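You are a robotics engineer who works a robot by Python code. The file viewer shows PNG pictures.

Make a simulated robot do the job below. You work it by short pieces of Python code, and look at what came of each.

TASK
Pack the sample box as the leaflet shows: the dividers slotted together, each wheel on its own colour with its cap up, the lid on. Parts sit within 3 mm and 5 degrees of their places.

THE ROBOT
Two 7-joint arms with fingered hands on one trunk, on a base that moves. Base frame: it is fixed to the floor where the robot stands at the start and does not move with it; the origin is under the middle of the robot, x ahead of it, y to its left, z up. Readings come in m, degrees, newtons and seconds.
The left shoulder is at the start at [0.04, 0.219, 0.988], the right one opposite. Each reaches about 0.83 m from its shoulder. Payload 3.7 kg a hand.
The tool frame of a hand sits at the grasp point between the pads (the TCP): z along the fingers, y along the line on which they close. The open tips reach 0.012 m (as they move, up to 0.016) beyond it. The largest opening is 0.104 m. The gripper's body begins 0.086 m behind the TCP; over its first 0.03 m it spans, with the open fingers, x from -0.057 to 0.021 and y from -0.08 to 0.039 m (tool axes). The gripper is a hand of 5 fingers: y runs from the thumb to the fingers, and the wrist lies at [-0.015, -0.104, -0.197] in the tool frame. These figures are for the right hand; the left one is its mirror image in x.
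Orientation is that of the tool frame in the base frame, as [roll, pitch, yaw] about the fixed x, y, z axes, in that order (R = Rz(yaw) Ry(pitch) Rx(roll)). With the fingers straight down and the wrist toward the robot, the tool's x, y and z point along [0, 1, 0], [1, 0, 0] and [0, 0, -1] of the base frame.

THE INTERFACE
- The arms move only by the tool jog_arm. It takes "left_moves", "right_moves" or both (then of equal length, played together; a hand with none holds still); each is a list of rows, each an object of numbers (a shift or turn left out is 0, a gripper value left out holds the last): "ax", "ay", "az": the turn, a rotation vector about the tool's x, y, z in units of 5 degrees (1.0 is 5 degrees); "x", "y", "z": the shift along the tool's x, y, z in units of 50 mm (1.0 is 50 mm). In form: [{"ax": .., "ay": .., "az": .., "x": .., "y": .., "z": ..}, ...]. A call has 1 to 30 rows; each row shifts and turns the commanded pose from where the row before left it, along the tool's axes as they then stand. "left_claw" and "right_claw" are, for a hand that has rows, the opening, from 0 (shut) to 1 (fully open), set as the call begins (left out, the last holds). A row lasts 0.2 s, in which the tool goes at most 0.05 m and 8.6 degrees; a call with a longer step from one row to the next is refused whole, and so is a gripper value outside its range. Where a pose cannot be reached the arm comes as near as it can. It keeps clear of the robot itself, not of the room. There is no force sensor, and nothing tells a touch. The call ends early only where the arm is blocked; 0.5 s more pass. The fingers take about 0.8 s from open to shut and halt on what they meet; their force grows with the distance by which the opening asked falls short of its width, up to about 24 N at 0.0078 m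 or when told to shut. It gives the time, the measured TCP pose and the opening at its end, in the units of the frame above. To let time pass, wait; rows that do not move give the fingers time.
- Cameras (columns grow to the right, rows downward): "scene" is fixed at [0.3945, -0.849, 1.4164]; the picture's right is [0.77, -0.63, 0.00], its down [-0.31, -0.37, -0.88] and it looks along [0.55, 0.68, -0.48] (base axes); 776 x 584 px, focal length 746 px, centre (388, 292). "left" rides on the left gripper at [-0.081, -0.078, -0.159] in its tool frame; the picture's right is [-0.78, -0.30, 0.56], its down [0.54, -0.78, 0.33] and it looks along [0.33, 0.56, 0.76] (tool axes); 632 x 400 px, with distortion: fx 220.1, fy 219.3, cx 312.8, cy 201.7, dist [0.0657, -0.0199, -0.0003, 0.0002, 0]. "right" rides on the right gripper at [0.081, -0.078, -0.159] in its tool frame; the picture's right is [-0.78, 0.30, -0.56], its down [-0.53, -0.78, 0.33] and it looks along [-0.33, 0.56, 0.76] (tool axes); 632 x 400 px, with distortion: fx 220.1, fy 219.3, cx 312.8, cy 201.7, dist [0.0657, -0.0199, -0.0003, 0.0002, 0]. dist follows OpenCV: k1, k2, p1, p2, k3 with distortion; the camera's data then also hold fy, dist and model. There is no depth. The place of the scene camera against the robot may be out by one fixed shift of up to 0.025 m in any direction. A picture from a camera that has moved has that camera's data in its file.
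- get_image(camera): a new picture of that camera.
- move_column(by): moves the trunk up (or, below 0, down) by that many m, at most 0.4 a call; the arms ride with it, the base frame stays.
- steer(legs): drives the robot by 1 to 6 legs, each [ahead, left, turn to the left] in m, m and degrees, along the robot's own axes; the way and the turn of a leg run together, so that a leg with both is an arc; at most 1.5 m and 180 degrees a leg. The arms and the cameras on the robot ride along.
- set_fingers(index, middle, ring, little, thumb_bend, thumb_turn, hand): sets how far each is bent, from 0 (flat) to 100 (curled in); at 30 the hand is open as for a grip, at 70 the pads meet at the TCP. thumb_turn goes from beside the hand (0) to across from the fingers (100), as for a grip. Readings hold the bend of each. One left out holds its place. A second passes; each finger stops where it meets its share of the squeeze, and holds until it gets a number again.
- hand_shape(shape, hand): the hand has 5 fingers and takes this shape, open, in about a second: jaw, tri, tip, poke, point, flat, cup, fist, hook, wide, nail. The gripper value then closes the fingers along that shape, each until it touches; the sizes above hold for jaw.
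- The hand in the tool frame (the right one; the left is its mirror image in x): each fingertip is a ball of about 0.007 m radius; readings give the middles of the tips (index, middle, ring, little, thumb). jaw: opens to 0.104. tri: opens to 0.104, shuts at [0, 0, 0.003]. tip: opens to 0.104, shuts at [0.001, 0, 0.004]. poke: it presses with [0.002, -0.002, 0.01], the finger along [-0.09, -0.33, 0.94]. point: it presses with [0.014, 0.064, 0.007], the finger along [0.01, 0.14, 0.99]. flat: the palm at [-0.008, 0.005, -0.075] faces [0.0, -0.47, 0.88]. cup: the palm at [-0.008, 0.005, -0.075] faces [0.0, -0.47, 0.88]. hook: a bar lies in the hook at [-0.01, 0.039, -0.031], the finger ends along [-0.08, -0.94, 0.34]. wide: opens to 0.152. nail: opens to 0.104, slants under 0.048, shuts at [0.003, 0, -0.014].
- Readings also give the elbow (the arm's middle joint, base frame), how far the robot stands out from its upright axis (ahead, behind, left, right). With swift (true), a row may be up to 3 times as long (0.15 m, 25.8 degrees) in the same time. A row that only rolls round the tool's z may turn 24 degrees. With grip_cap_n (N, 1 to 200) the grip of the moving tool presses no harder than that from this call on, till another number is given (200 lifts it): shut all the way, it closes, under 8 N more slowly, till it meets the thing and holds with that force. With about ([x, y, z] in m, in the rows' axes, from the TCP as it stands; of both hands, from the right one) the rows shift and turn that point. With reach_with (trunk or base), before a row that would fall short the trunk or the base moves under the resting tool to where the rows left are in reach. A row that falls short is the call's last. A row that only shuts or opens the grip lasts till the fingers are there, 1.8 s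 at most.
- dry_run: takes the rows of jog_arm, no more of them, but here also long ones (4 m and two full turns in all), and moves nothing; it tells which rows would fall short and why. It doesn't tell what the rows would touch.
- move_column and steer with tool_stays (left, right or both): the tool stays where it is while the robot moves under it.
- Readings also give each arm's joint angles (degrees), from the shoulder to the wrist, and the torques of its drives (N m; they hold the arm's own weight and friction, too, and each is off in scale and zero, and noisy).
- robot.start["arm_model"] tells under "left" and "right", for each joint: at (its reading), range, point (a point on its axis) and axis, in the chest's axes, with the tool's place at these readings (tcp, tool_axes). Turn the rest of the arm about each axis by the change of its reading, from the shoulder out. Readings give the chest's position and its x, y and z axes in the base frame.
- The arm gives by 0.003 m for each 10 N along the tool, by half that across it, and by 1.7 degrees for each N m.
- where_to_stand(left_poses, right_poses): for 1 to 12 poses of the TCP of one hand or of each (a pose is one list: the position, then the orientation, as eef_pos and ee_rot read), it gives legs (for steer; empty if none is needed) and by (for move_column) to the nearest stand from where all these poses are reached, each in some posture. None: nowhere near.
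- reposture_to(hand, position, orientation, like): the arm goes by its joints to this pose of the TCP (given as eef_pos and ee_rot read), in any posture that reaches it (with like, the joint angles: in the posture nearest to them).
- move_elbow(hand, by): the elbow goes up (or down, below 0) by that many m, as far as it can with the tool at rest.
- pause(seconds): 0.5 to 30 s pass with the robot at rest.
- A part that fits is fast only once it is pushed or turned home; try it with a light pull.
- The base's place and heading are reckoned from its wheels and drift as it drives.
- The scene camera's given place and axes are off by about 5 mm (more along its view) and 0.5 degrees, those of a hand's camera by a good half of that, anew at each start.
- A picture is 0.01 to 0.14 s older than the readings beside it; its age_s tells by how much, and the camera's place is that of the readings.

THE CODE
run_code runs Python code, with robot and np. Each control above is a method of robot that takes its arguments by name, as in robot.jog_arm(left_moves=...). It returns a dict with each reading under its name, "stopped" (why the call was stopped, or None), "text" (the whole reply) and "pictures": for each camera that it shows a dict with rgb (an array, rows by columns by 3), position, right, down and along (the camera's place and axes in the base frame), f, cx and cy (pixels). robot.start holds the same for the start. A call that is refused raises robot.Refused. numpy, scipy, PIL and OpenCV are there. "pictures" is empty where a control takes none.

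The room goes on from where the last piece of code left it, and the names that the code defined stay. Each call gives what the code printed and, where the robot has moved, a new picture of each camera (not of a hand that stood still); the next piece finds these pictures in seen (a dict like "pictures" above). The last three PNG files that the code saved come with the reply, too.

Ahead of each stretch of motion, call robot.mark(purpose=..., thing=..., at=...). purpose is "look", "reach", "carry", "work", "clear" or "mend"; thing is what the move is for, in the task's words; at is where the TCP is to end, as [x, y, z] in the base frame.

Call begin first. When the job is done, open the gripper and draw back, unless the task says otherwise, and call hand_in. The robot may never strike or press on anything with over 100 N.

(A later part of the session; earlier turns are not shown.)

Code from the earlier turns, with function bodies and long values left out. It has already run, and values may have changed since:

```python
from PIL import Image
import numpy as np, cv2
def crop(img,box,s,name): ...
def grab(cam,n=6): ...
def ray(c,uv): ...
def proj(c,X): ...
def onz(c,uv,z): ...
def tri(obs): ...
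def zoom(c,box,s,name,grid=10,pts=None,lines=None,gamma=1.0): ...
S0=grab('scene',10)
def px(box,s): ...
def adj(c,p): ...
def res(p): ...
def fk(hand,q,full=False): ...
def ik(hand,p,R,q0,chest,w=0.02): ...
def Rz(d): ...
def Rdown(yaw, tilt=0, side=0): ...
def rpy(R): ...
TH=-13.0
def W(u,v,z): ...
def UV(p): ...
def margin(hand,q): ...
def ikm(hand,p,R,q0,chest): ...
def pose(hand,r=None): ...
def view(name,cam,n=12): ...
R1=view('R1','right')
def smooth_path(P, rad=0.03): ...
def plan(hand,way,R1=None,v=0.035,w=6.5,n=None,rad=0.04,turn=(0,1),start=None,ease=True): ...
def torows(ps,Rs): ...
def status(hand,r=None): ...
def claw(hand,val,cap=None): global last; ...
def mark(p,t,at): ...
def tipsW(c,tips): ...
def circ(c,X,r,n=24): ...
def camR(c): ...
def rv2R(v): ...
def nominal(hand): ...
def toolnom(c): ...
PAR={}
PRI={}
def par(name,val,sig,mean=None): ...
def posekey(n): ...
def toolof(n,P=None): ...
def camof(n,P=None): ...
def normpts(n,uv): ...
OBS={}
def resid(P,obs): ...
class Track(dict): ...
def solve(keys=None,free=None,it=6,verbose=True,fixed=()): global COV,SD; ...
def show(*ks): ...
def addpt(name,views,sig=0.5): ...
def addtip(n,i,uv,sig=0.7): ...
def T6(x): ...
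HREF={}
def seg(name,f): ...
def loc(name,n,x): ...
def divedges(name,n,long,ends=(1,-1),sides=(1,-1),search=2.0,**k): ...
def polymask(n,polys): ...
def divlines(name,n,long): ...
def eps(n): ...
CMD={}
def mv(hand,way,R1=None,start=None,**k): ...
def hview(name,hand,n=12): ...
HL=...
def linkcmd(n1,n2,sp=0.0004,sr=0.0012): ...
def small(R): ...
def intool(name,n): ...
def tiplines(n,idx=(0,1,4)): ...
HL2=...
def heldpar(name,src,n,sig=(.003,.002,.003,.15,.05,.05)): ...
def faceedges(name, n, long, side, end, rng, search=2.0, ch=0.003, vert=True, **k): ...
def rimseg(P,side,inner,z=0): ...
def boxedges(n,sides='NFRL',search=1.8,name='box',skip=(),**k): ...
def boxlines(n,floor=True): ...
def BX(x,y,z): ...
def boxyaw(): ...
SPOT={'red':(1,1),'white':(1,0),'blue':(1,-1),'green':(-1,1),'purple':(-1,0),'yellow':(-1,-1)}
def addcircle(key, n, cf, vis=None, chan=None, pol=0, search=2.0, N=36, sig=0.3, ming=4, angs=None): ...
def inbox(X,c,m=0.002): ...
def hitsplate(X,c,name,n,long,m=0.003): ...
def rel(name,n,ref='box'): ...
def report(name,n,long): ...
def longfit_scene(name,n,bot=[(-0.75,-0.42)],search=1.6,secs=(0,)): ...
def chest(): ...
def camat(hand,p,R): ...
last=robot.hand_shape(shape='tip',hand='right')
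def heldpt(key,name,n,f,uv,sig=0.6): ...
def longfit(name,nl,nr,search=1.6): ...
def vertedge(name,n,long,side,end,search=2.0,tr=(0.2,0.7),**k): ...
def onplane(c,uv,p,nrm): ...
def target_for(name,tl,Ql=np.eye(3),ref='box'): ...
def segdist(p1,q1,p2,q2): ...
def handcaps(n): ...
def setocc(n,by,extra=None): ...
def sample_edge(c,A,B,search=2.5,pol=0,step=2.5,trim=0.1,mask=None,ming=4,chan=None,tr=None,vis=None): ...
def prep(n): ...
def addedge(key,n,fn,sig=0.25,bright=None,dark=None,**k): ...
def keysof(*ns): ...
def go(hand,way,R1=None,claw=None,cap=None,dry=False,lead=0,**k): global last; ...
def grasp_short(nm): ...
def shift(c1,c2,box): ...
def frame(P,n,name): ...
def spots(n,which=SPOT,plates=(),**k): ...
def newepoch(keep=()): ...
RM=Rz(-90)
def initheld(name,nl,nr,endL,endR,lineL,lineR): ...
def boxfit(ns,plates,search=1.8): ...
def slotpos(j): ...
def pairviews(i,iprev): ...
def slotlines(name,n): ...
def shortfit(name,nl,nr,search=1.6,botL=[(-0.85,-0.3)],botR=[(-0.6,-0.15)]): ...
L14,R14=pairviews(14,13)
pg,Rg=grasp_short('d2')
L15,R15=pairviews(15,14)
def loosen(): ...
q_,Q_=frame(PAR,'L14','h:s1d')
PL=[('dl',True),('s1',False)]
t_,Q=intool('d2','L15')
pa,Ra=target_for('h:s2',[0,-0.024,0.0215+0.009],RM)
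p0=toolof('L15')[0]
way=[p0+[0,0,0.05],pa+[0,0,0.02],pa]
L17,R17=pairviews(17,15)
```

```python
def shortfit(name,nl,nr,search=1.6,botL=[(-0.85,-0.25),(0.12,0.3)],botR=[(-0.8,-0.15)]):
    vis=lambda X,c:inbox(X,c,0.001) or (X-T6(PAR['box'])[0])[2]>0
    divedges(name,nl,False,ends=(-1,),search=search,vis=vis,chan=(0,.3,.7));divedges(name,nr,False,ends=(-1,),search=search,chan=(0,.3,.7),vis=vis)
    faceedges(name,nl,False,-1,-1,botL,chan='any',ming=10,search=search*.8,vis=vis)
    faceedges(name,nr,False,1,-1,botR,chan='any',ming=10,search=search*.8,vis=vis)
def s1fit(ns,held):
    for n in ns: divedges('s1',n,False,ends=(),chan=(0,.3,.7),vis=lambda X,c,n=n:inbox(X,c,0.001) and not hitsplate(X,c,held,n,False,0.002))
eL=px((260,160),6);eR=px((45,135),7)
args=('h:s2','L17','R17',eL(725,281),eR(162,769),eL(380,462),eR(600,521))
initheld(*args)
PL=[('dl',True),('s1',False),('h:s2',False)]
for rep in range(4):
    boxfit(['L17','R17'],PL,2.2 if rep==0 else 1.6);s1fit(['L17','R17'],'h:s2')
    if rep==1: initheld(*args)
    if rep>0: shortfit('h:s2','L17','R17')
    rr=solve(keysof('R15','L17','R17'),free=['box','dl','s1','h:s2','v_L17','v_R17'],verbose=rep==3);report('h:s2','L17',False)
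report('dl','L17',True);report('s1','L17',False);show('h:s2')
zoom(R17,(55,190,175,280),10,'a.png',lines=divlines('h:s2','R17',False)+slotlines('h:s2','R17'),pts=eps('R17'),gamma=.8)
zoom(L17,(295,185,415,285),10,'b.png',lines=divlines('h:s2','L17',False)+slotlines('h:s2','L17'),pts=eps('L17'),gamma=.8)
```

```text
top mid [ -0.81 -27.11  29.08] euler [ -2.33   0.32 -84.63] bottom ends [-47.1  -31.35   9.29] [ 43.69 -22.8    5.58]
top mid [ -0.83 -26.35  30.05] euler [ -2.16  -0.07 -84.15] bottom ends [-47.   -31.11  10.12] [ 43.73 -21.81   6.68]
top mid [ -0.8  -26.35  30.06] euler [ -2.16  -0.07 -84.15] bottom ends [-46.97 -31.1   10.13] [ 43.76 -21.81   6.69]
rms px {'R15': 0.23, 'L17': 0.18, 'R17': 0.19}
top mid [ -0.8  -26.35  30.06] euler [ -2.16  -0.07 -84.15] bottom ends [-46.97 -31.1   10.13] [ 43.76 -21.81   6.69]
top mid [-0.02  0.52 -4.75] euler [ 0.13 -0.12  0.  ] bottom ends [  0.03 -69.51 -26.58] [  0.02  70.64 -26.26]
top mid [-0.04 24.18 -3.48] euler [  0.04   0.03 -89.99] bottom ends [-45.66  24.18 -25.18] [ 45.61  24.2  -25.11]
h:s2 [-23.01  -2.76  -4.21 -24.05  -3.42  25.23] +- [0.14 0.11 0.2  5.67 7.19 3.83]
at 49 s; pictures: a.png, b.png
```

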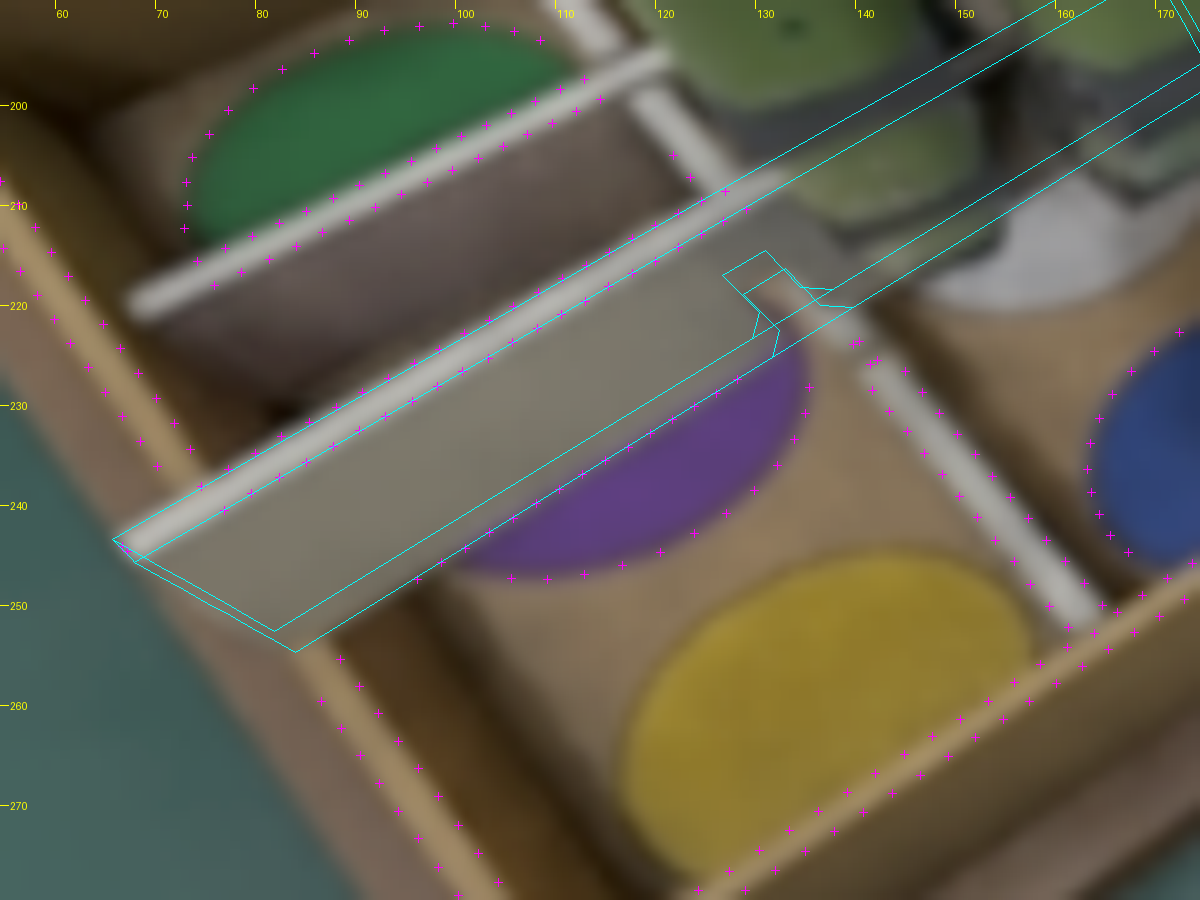

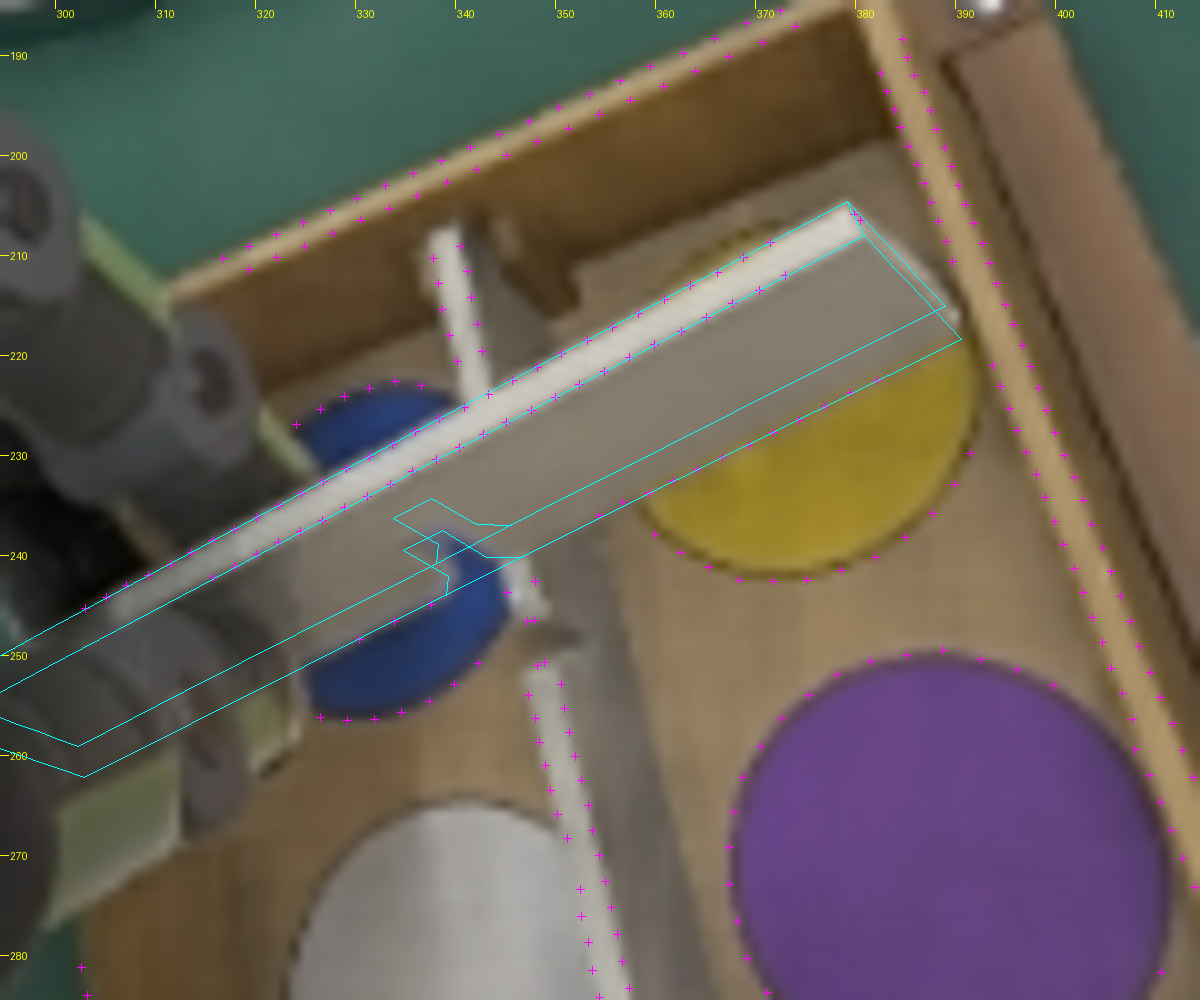

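```python
h=PAR['dd'][5];VS=-0.02375
pa,Ra=target_for('h:s2',[0.0001,VS,h+0.005],RM);pb_,_=target_for('h:s2',[0.0001,VS,0.0097],RM)
mark('carry','second short divider',pb_)
mv('left',[pa,pb_],Ra,start=toolof('L17'),v=0.004,w=4,rad=0.002,turn=(0,0.25))
print(last['left_fingertips'])
L18,R18=pairviews(18,17)
HREF['h:s2b']=HREF['h:s2'];par('h:s2b',PAR['h:s2'],(.001,.001,.001,.03,.03,.03));loosen()
PL=[('dl',True),('s1',False),('h:s2b',False)]
for rep in range(4):
    boxfit(['L18','R18'],PL,2.2 if rep==0 else 1.6);s1fit(['L18','R18'],'h:s2b')
    if rep>0: shortfit('h:s2b','L18','R18',search=2.2 if rep==1 else 1.6,botL=[(-0.85,-0.3)],botR=[(-0.6,-0.15)])
    rr=solve(keysof('L18','R18'),free=['box','dl','s1','h:s2b','v_L18','v_R18'],verbose=rep==3);report('h:s2b','L18',False)
report('dl','L18',True);report('s1','L18',False);show('h:s2','h:s2b')
zoom(R18,(65,190,195,290),9,'a.png',lines=divlines('h:s2b','R18',False),pts=eps('R18'),gamma=.8)
zoom(L18,(295,185,415,285),10,'b.png',lines=divlines('h:s2b','L18',False)+divlines('dl','L18',True),gamma=.8)
zoom(L18,(295,185,415,285),10,'c.png',gamma=.8)
```

```text
left stopped: None t 51.2 pos [ 1.0147 -0.0631  0.8348] uv [ 0.0241 -0.03    0.8348] rot [174.4, 0.1, -10.0] gap 0.0 q [55.3, 18.5, -65.8, 90.5, 84.2, -67.0, -41.8]
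  rows 8 err mm [-0.   1.6 -0.3] rot err [-0.17 -0.03 -0.04]
[[-0.0107, 0.0041, 0.0037], [0.0088, 0.0048, 0.004], [0.0247, -0.0047, -0.066], [0.0374, -0.0045, -0.0711], [-0.0005, -0.0082, 0.0029]]
view L18 read - cmd mm [ 0.71  1.23 -0.19] deg [-0.13 -0.04 -0.07]
view R18 read - cmd mm [-0.47  0.88  1.22] deg [-0.04  0.04 -0.21]
top mid [ -0.06 -23.38   9.58] euler [  0.03  -0.11 -90.14] bottom ends [-45.68 -23.31 -12.11] [ 45.59 -23.53 -12.06]
top mid [ -0.06 -23.43   9.51] euler [ -0.07  -0.   -90.43] bottom ends [-45.72 -23.09 -12.1 ] [ 45.55 -23.77 -12.21]
top mid [ -0.27 -23.39   9.57] euler [  0.1    0.11 -90.33] bottom ends [-45.86 -23.08 -12.18] [ 45.41 -23.61 -12.02]
rms px {'L18': 0.15, 'R18': 0.18}
top mid [ -0.27 -23.39   9.57] euler [  0.1    0.12 -90.33] bottom ends [-45.87 -23.08 -12.18] [ 45.4  -23.6  -12.02]
top mid [ 0.03 -0.12 -4.4 ] euler [ 0.02  0.18 -0.05] bottom ends [ -0.11 -70.19 -26.1 ] [  0.02  69.96 -26.04]
top mid [-0.29 24.19 -3.52] euler [  0.09   0.04 -89.96] bottom ends [-45.89  24.17 -25.26] [ 45.38  24.23 -25.12]
h:s2 [-23.01  -2.76  -4.21 -24.05  -3.42  25.23] +- 
h:s2b [-23.27  -2.82  -4.3  -20.22  -2.37  28.98] +- [0.16 0.12 0.22 7.09 8.38 4.72]
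at 51 s; pictures: scene, left, a.png, b.png, c.png
```

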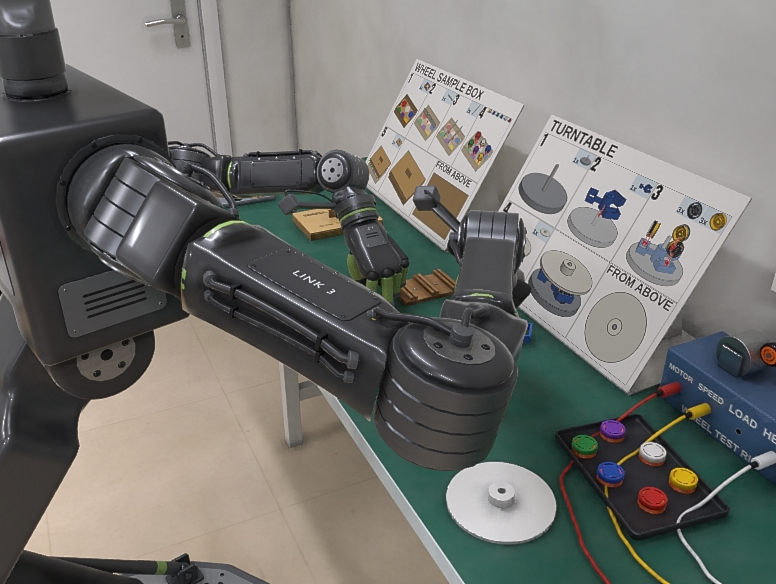

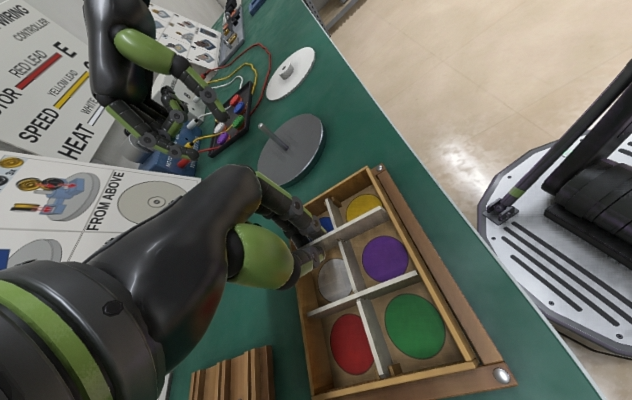

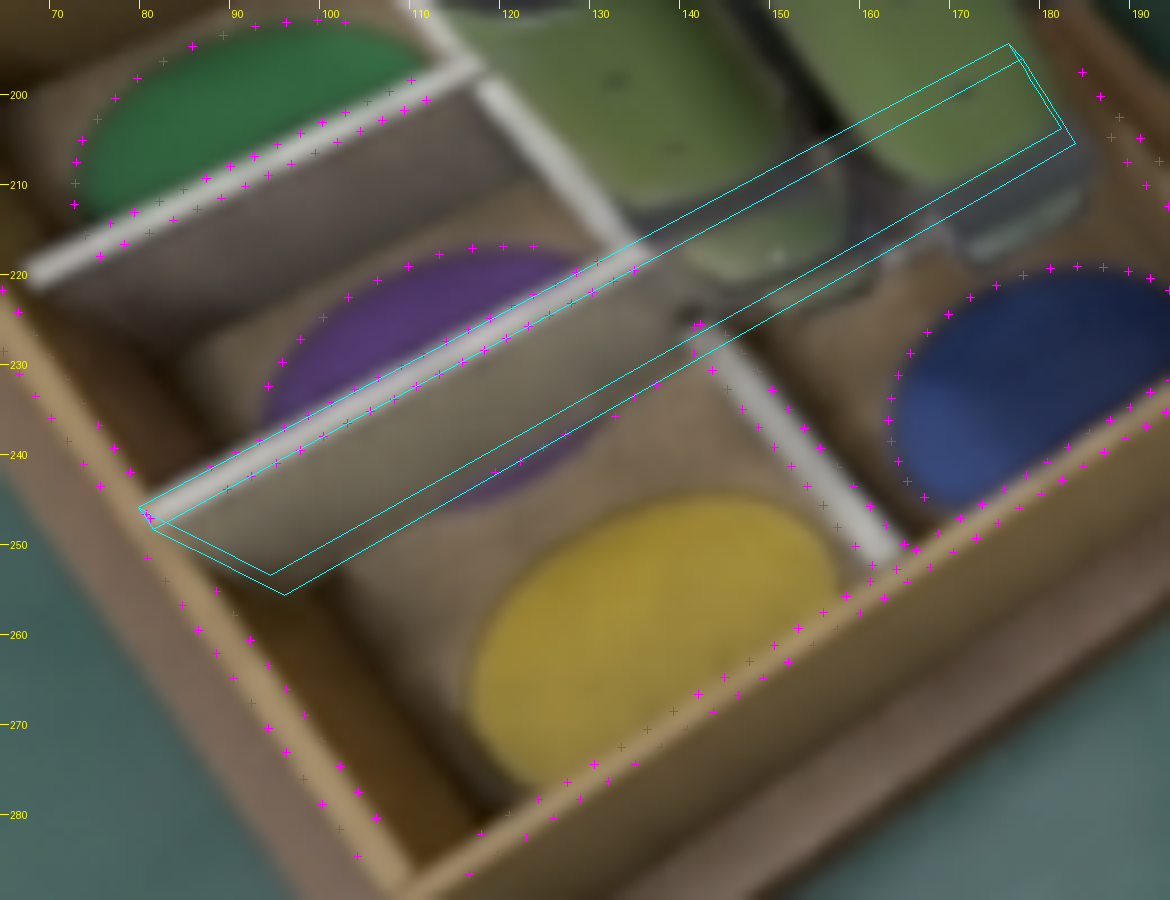

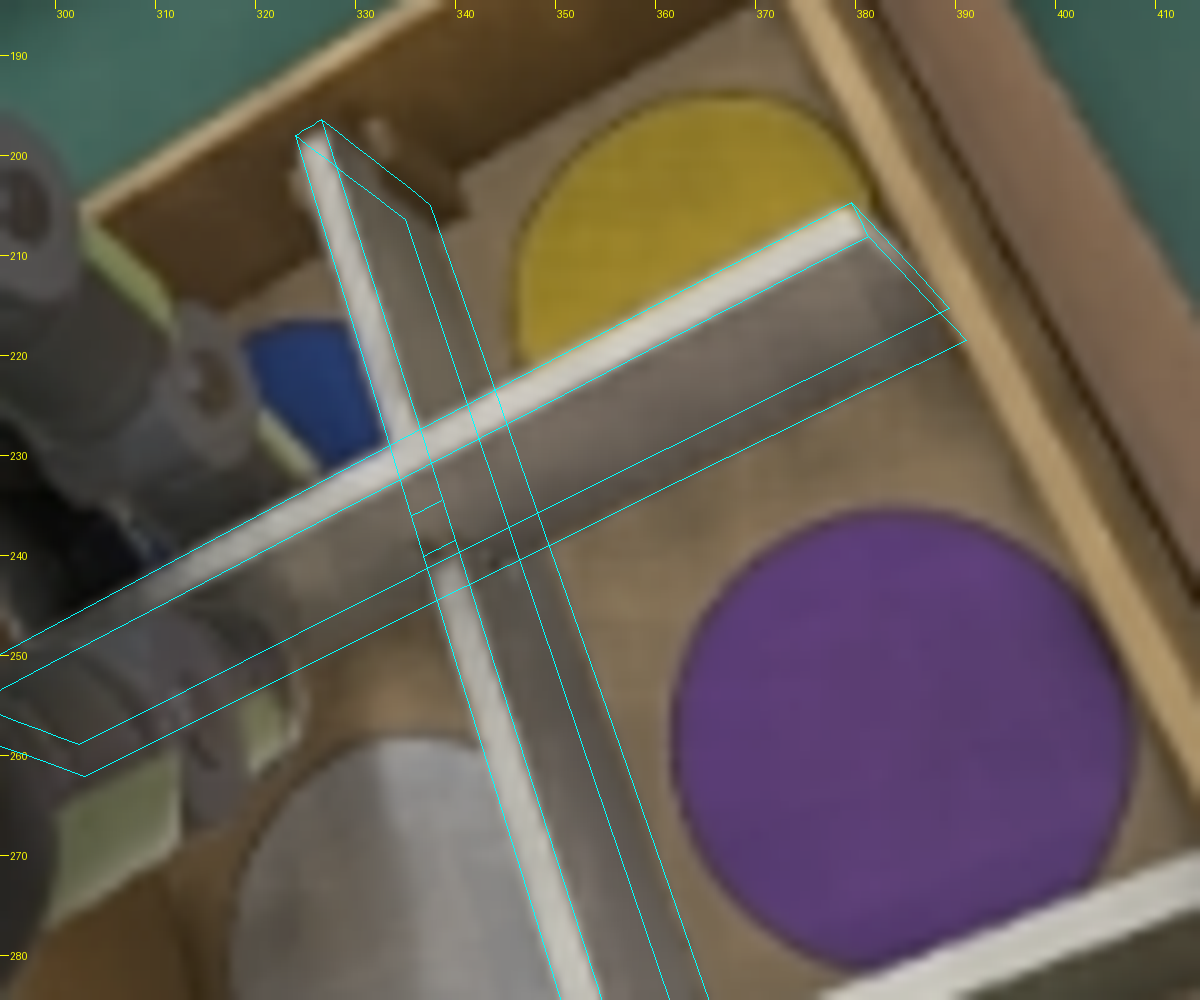

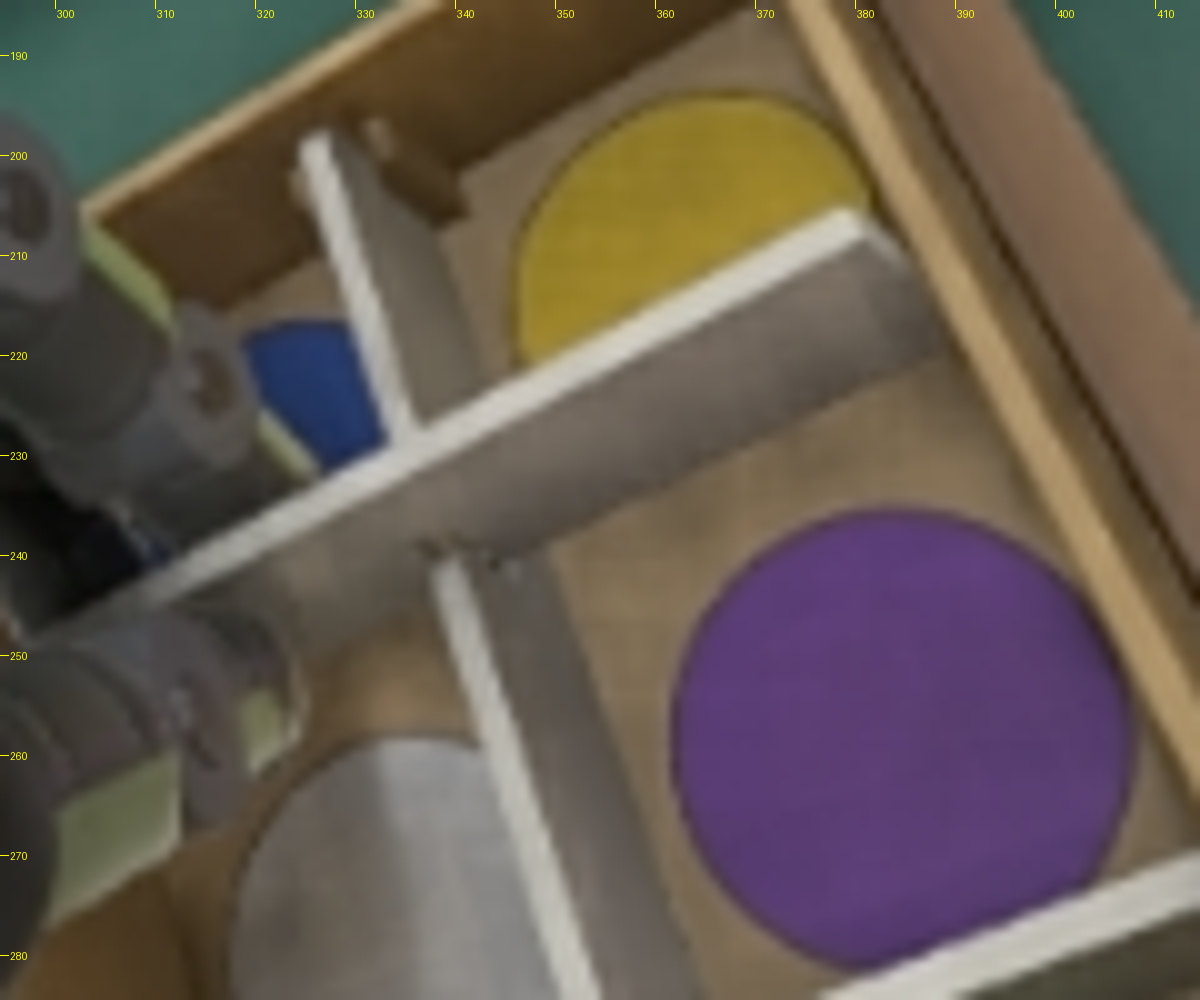

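```python
h=PAR['dd'][5];D=PAR['bd'][3]
pa,Ra=target_for('h:s2b',[-0.0002,-0.0239,0.0078],RM);pb_,_=target_for('h:s2b',[-0.0002,-0.0239,h-D-0.0004],RM)
mark('work','second short divider',pb_)
mv('left',[pa,pb_],Ra,start=toolof('L18'),v=0.003,w=4,rad=0.001,turn=(0,0.4))
print(last['left_fingertips'],last['left_joint torques'])
L19,R19=pairviews(19,18)
HREF['h:s2c']=HREF['h:s2'];par('h:s2c',PAR['h:s2b'],(.001,.001,.002,.03,.05,.03));loosen()
PL=[('dl',True),('s1',False),('h:s2c',False)]
for rep in range(4):
    boxfit(['L19','R19'],PL,2.2 if rep==0 else 1.6);s1fit(['L19','R19'],'h:s2c')
    if rep>0: shortfit('h:s2c','L19','R19',search=2.2 if rep==1 else 1.6,botL=[(-0.85,-0.3)],botR=[])
    rr=solve(keysof('L19','R19'),free=['box','dl','s1','h:s2c','v_L19','v_R19'],verbose=rep==3);report('h:s2c','L19',False)
report('dl','L19',True);report('s1','L19',False)
zoom(R19,(45,160,215,300),7,'a.png',gamma=.8)
zoom(L19,(285,170,465,390),5,'b.png',gamma=.8)
```

```text
left stopped: None t 53.1 pos [ 1.0153 -0.0651  0.8218] uv [ 0.0251 -0.0318  0.8218] rot [174.3, 0.1, -9.5] gap 0.0 q [54.2, 18.2, -66.2, 89.5, 83.3, -65.8, -42.5]
  rows 8 err mm [ 0.8 -0.4  0.5] rot err [-0.04 -0.11  0.22]
[[-0.0094, 0.0045, 0.0036], [0.0088, 0.0048, 0.004], [0.0247, -0.0047, -0.066], [0.0374, -0.0045, -0.0711], [-0.0005, -0.0082, 0.0029]] [12.65, -2.13, 5.41, 5.17, 0.36, 0.52, -0.01]
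view L19 read - cmd mm [0.73 0.01 1.34] deg [ 0.03 -0.09  0.25]
view R19 read - cmd mm [-0.77  1.21  1.37] deg [ 0.06  0.07 -0.15]
top mid [ -0.43 -24.2   -3.6 ] euler [  0.11   0.08 -89.96] bottom ends [-46.02 -24.2  -25.35] [ 45.25 -24.14 -25.18]
top mid [ -0.1  -23.76  -3.6 ] euler [ -0.02  -0.15 -90.86] bottom ends [-45.74 -23.13 -25.25] [ 45.52 -24.5  -25.29]
top mid [ -0.18 -23.77  -3.61] euler [ -0.04  -0.14 -90.88] bottom ends [-45.83 -23.12 -25.25] [ 45.43 -24.52 -25.32]
rms px {'L19': 0.14, 'R19': 0.18}
top mid [ -0.18 -23.77  -3.61] euler [ -0.04  -0.14 -90.88] bottom ends [-45.83 -23.12 -25.25] [ 45.43 -24.52 -25.32]
top mid [ 0.28  0.   -4.12] euler [-0.01  0.32  0.06] bottom ends [  0.23 -70.08 -25.77] [  0.08  70.07 -25.81]
top mid [-0.5  24.19 -3.59] euler [  0.11   0.05 -89.96] bottom ends [-46.09  24.17 -25.35] [ 45.18  24.25 -25.18]
at 53 s; pictures: scene, left, a.png, b.png
```

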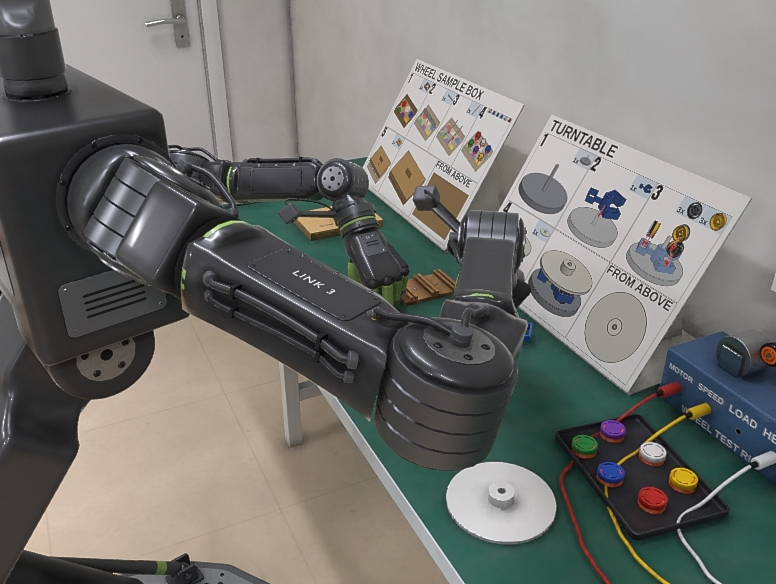

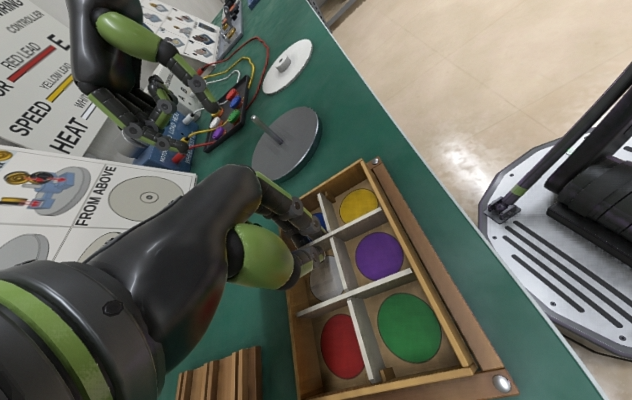

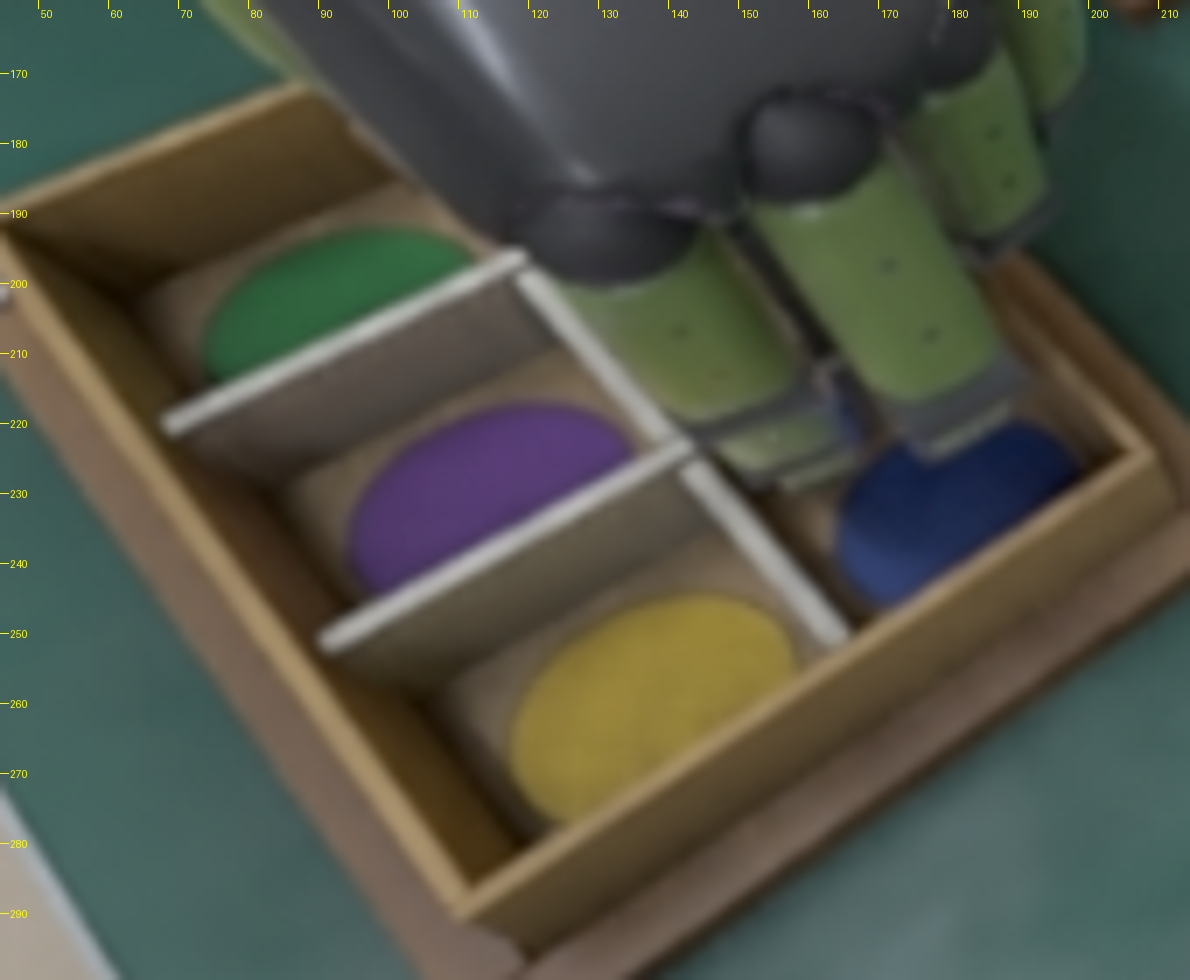

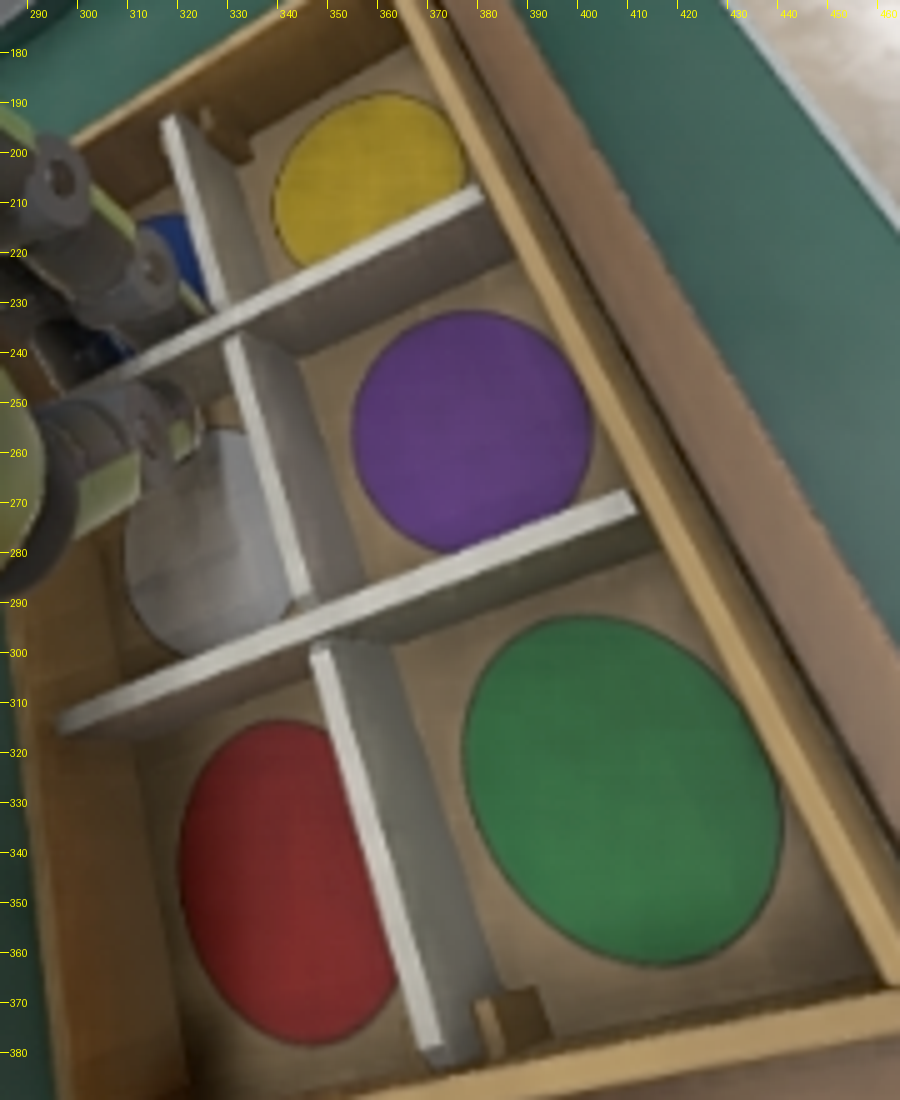

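```python
def rectify(c,p,e1,e2,r1,r2,s,name,grid=0.01,gamma=.7,extra=None):
    from PIL import ImageDraw
    xs=np.arange(r1[0],r1[1],s);ys=np.arange(r2[0],r2[1],s);X,Y=np.meshgrid(xs,ys)
    uv=proj(c,p+X.reshape(-1,1)*e1+Y.reshape(-1,1)*e2).astype(np.float32)
    im=cv2.remap(c['rgb'],uv[:,0].reshape(X.shape),uv[:,1].reshape(X.shape),cv2.INTER_CUBIC)
    im=Image.fromarray((255*(im/255.)**gamma).astype(np.uint8));d=ImageDraw.Draw(im)
    for x in np.arange(np.ceil(r1[0]/grid)*grid,r1[1],grid):
        d.text(((x-r1[0])/s+2,0),str(int(round(x*1000))),fill=(255,255,0))
        for y in np.arange(np.ceil(r2[0]/grid)*grid,r2[1],grid):
            a_,b_=(x-r1[0])/s,(y-r2[0])/s;d.line([(a_-3,b_),(a_+3,b_)],fill=(255,255,0));d.line([(a_,b_-3),(a_,b_+3)],fill=(255,255,0))
    for y in np.arange(np.ceil(r2[0]/grid)*grid,r2[1],grid): d.text((0,(y-r2[0])/s+2),str(int(round(y*1000))),fill=(255,255,0))
    for (x,y,r_) in extra or []: d.ellipse([(x-r_-r1[0])/s,(y-r_-r2[0])/s,(x+r_-r1[0])/s,(y+r_-r2[0])/s],outline=(0,255,255))
    im.save(name)
p,R=toolof('R19');print((camof('L19')['position']-p)@R,last['right_fingertips'],last['right_bend'])
tp=last['right_fingertips']
rectify(camof('L19'),p,R[:,1],R[:,2],(-0.07,0.07),(-0.09,0.02),0.00012,'a.png',extra=[(tp[i][1],tp[i][2],0.007) for i in(0,4)])
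# wheels from the scene picture and the left camera
e=px((545,380),6);f_=px((130,0),8)
wp={'green':(e(239,379),f_(925,698)),'purple':(e(408,288),f_(797,828)),'white':(e(647,420),f_(778,760)),'blue':(e(395,543),f_(945,594)),'yellow':(e(833,579),f_(796,664)),'red':(e(647,698),f_(916,532))}
WH={}
for k,(p_,q_) in wp.items():
    X,e_=tri([(camof('S0'),p_),(camof('L14'),q_)]);WH[k]=X;print(k,UV(X),e_)
Sc=camof('S0')
zoom(S0,(630,455,705,520),16,'b.png',gamma=.8)
```

```text
[ 0.2858 -0.0385  0.0624] [[0.0002, 0.0281, 0.0035], [-0.0095, -0.0047, -0.0466], [-0.0241, -0.0073, -0.0544], [-0.0372, -0.0082, -0.0622], [0.0001, -0.0273, 0.003]] [53.0, 93.0, 95.0, 96.0, 55.0, 100.0]
green [ 0.1422 -0.3911  0.8155] [array([-0.6,  0.8]), array([-0.6, -0. ])]
purple [ 0.193  -0.3834  0.8152] [array([-0.6,  0.9]), array([-0.6, -0.1])]
white [ 0.2092 -0.4363  0.8144] [array([-0.7,  1. ]), array([-0.7, -0.1])]
blue [ 0.1385 -0.4425  0.8149] [array([-0.9,  1.1]), array([-0.8, -0.1])]
yellow [ 0.2075 -0.4876  0.815 ] [array([-0.9,  1.4]), array([-0.9, -0.1])]
red [ 0.1526 -0.4961  0.8157] [array([-0.8,  1. ]), array([-0.6, -0.1])]
at 53 s; pictures: a.png, b.png
```

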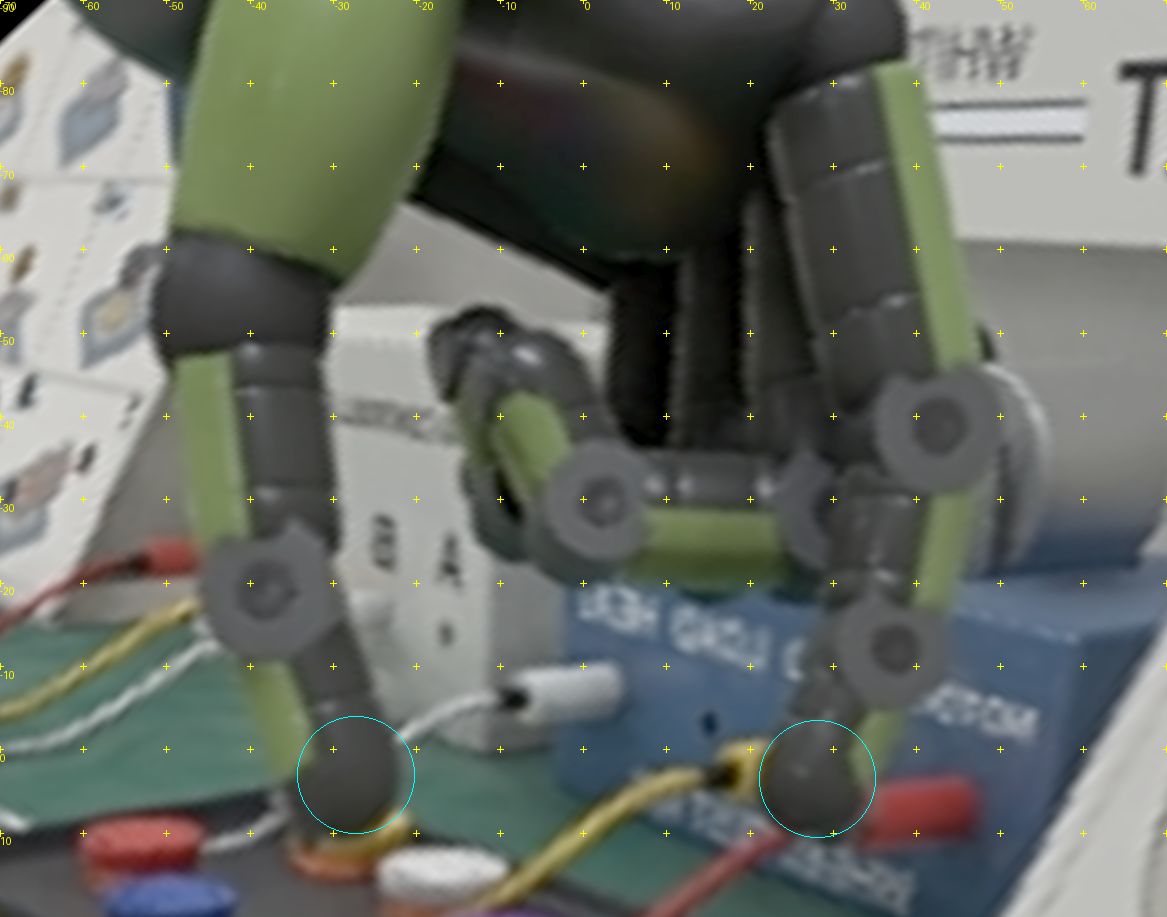

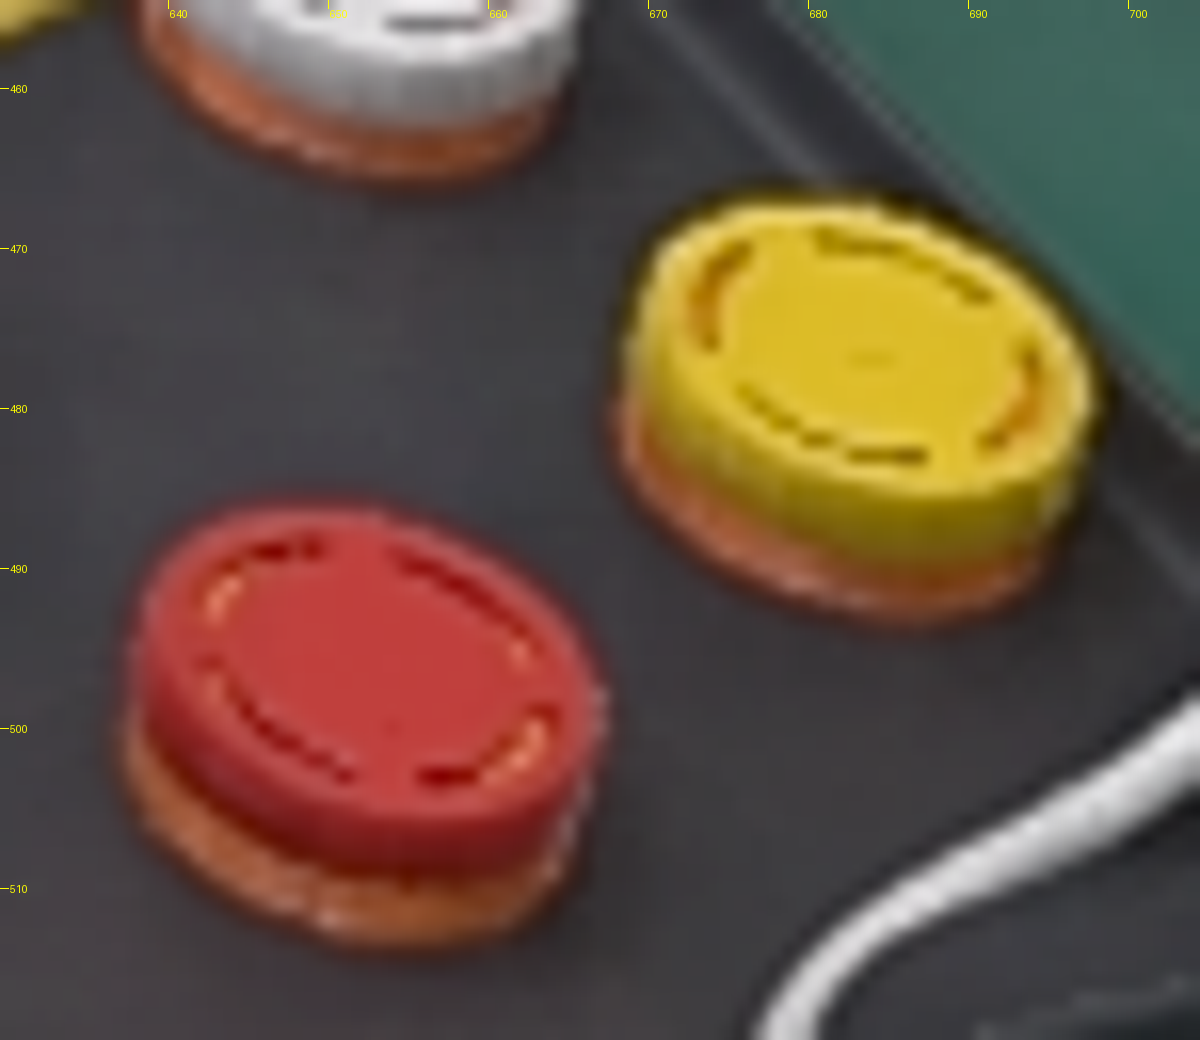

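```python
par('wd',[0.0157,0.0135,0.007],[.002,.003,.003]) # radius, height, cap height
WCH={'green':(-.3,1,-.3),'purple':(.5,0,.5),'white':(.3,.4,.3),'blue':(0,0,1),'yellow':(.5,.5,0),'red':(1,0,0)}
def wheelcf(name,z,dr=0):
    def cf(P,n):
        p,R=frame(P,n,name);zz={0:0,1:-P['wd'][2],2:-P['wd'][1]}[z];return p+R[:,2]*zz,R[:,0],R[:,1],P['wd'][0]+dr
    return cf
def facing(name,n,lo,hi):
    p,R=frame(PAR,n,name)
    def vis(X,c):
        d=c['position']-p;d=d-R[:,2]*(d@R[:,2]);e_=X-p;e_=e_-R[:,2]*(e_@R[:,2]);cs=d@e_/np.linalg.norm(d)/np.linalg.norm(e_);return lo<=cs<=hi
    return vis
for k in WH: par('w_'+k,list(WH[k])+[0,0,0],[.01,.01,.01,1e-8,1e-8,1e-8])
OBS['wz']=('x',None,lambda P:np.diff([P['w_'+k][2] for k in WH])/0.0001)
def wheellines(name,n,zs=(0,1,2)):
    c=camof(n);out=[]
    for z in zs:
        cen,e1,e2,r_=wheelcf(name,z)(PAR,n);a_=np.linspace(0,2*np.pi,40)[:,None];out.append(proj(c,cen+r_*(np.cos(a_)*e1+np.sin(a_)*e2)))
    return out
for k in WH: PAR['w_'+k][:3]=onz(camof('S0'),wp[k][0],0.815)[0];PRI['w_'+k][0][:3]=PAR['w_'+k][:3];PRI['w_'+k][1][2]=1e-8
for rep in range(3):
    for k in WH:
        nm='w_'+k
        addcircle((nm,'top'),'S0',wheelcf(nm,0),vis=facing(nm,'S0',-1,0.05),chan=WCH[k],pol=1,search=1.8,N=30)
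        addcircle((nm,'topn'),'S0',wheelcf(nm,0),vis=facing(nm,'S0',0.5,1),chan=WCH[k],pol=1,search=1.3,N=30)
        addcircle((nm,'bot'),'S0',wheelcf(nm,2),vis=facing(nm,'S0',0.3,1),chan=(1,0,0),pol=1,search=2,N=30)
    solve([k for k in OBS if k[1]=='S0' and isinstance(k[0],tuple) and str(k[0][0]).startswith('w_')],free=['wd']+['w_'+k for k in WH])
show('wd')
for k in WH: print(k,UV(PAR['w_'+k][:3]))
zoom(S0,(560,410,710,520),8,'a.png',lines=sum([wheellines('w_'+k,'S0',(0,2)) for k in WH],[]),gamma=.8)
e=px((545,380),6);f_=px((130,0),8)
for k,(p_,q_) in {'redplug end':(e(683,80),f_(535,965)),'whiteplug end':(e(1255,508),f_(612,686)),'yellowplug end':(e(862,211),f_(560,850)),'tray NL':(e(75,315),f_(990,765)),'tray FL':(e(560,210),f_(697,960)),'tray NR':(e(555,925),f_(1050,392))}.items():
    X,e_=tri([(camof('S0'),p_),(camof('L14'),q_)]);print(k,UV(X),e_)
qr=np.array(last['right_joint angles'])
for nm,p_,y in[('yellow',PAR['w_yellow'][:3],-15),('yellow',PAR['w_yellow'][:3],-30),('yellow',PAR['w_yellow'][:3],-45),('green',PAR['w_green'][:3],-30)]+[(k,BX(i*.024,j*.048,0),yy) for yy in(45,-45) for k,(i,j) in SPOT.items()]:
    q,e_=ik('right',p_,Rdown(TH+y),qr if y>-40 or nm=='yellow' else np.array([80,0,-110,100,-120,95,-30.]),chest());print(nm,y,q.round(),round(e_,1),round(margin('right',q)))
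```

```text
rms px {'S0': 0.26}
rms px {'S0': 0.17}
rms px {'S0': 0.17}
wd [15.13 11.49  7.  ] +- [0.08 0.18 3.  ]
green [ 0.1452 -0.3895  0.815 ]
purple [ 0.1958 -0.3819  0.815 ]
white [ 0.2108 -0.4363  0.815 ]
blue [ 0.1409 -0.4418  0.815 ]
yellow [ 0.2105 -0.4868  0.815 ]
red [ 0.1556 -0.495   0.815 ]
redplug end [ 0.2751 -0.3725  0.8355] [array([-0.3,  0.6]), array([-0.4, -0.1])]
whiteplug end [ 0.2754 -0.5225  0.8353] [array([-0.6,  1. ]), array([-0.6, -0.1])]
yellowplug end [ 0.2738 -0.4247  0.8376] [array([-0.3,  0.6]), array([-0.4, -0.1])]
tray NL [ 0.1281 -0.3545  0.8079] [array([-1.7,  2.1]), array([-1.7, -0.1])]
tray FL [ 0.2427 -0.3745  0.8106] [array([-1. ,  1.8]), array([-1.3, -0.1])]
tray NR [ 0.1035 -0.5269  0.8095] [array([-0.9,  1. ]), array([-0.6, -0. ])]
yellow -15 [  46.   78.  -62.   85. -126.   46. -131.] 0.0 38
yellow -30 [  47.   75.  -62.   86. -135.   57. -112.] 0.0 29
yellow -45 [  49.   71.  -62.   85. -139.   69.  -98.] 0.0 25
green -30 [  43.   75.  -62.  110. -145.   72.  -93.] 0.0 19
red 45 [  58.   27.  -78.  114. -146.   74. -128.] 0.0 18
white 45 [  55.   36.  -75.  120. -145.   72. -131.] 0.0 19
blue 45 [  52.   45.  -72.  125. -143.   69. -134.] 0.0 19
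green 45 [  55.   26.  -79.  121. -151.   80. -123.] 0.0 13
purple 45 [  51.   35.  -76.  128. -151.   79. -125.] 0.0 13
yellow 45 [  48.   45.  -73.  133. -150.   75. -129.] 0.0 11
red -45 [  85.   -1. -107.   90. -113.  106.  -29.] 0.0 9
white -45 [  86.    7. -109.  100. -114.  105.  -26.] 0.0 10
blue -45 [  87.   15. -111.  109. -115.  104.  -25.] 0.0 11
green -45 [  84.   -3. -107.   96. -111.  109.  -21.] 0.0 6
purple -45 [  85.    4. -108.  106. -112.  109.  -18.] 0.0 6
yellow -45 [  79.   14. -104.  115. -119.  115.  -19.] 0.0 0
at 53 s; pictures: a.png
```

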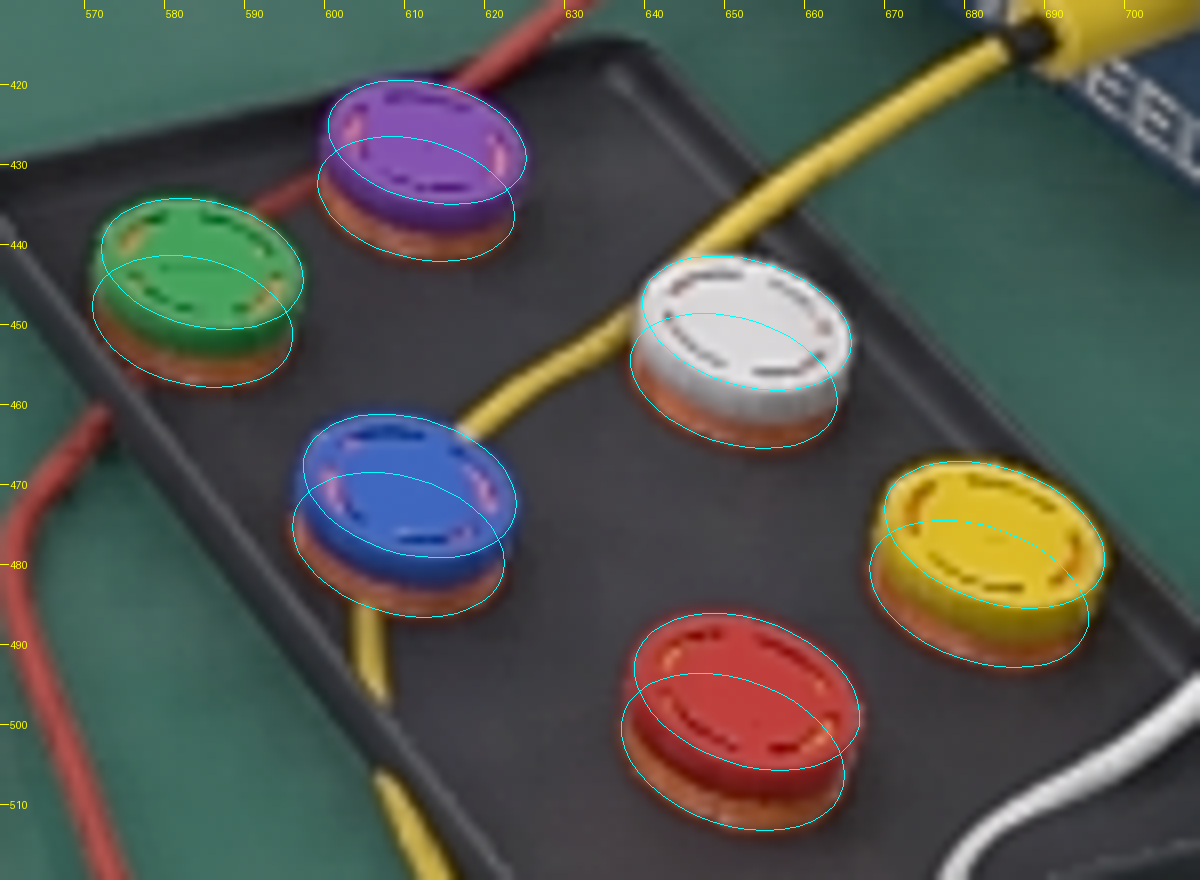

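```python
eu=Rz(TH)[:,0];ev=Rz(TH)[:,1]
rectify(camof('S0'),W(0,0,0.808),-ev,-eu,(0.33,0.58),(-0.29,-0.08),0.0002,'a.png',extra=[(-UV(PAR['w_'+k][:3])[1],-UV(PAR['w_'+k][:3])[0],0.015) for k in WH])
zoom(L19,(185,70,275,165),12,'b.png',gamma=.6)
zoom(R1,(255,300,375,400),10,'c.png',gamma=.6)
```

```text
at 53 s; pictures: a.png, b.png, c.png
```

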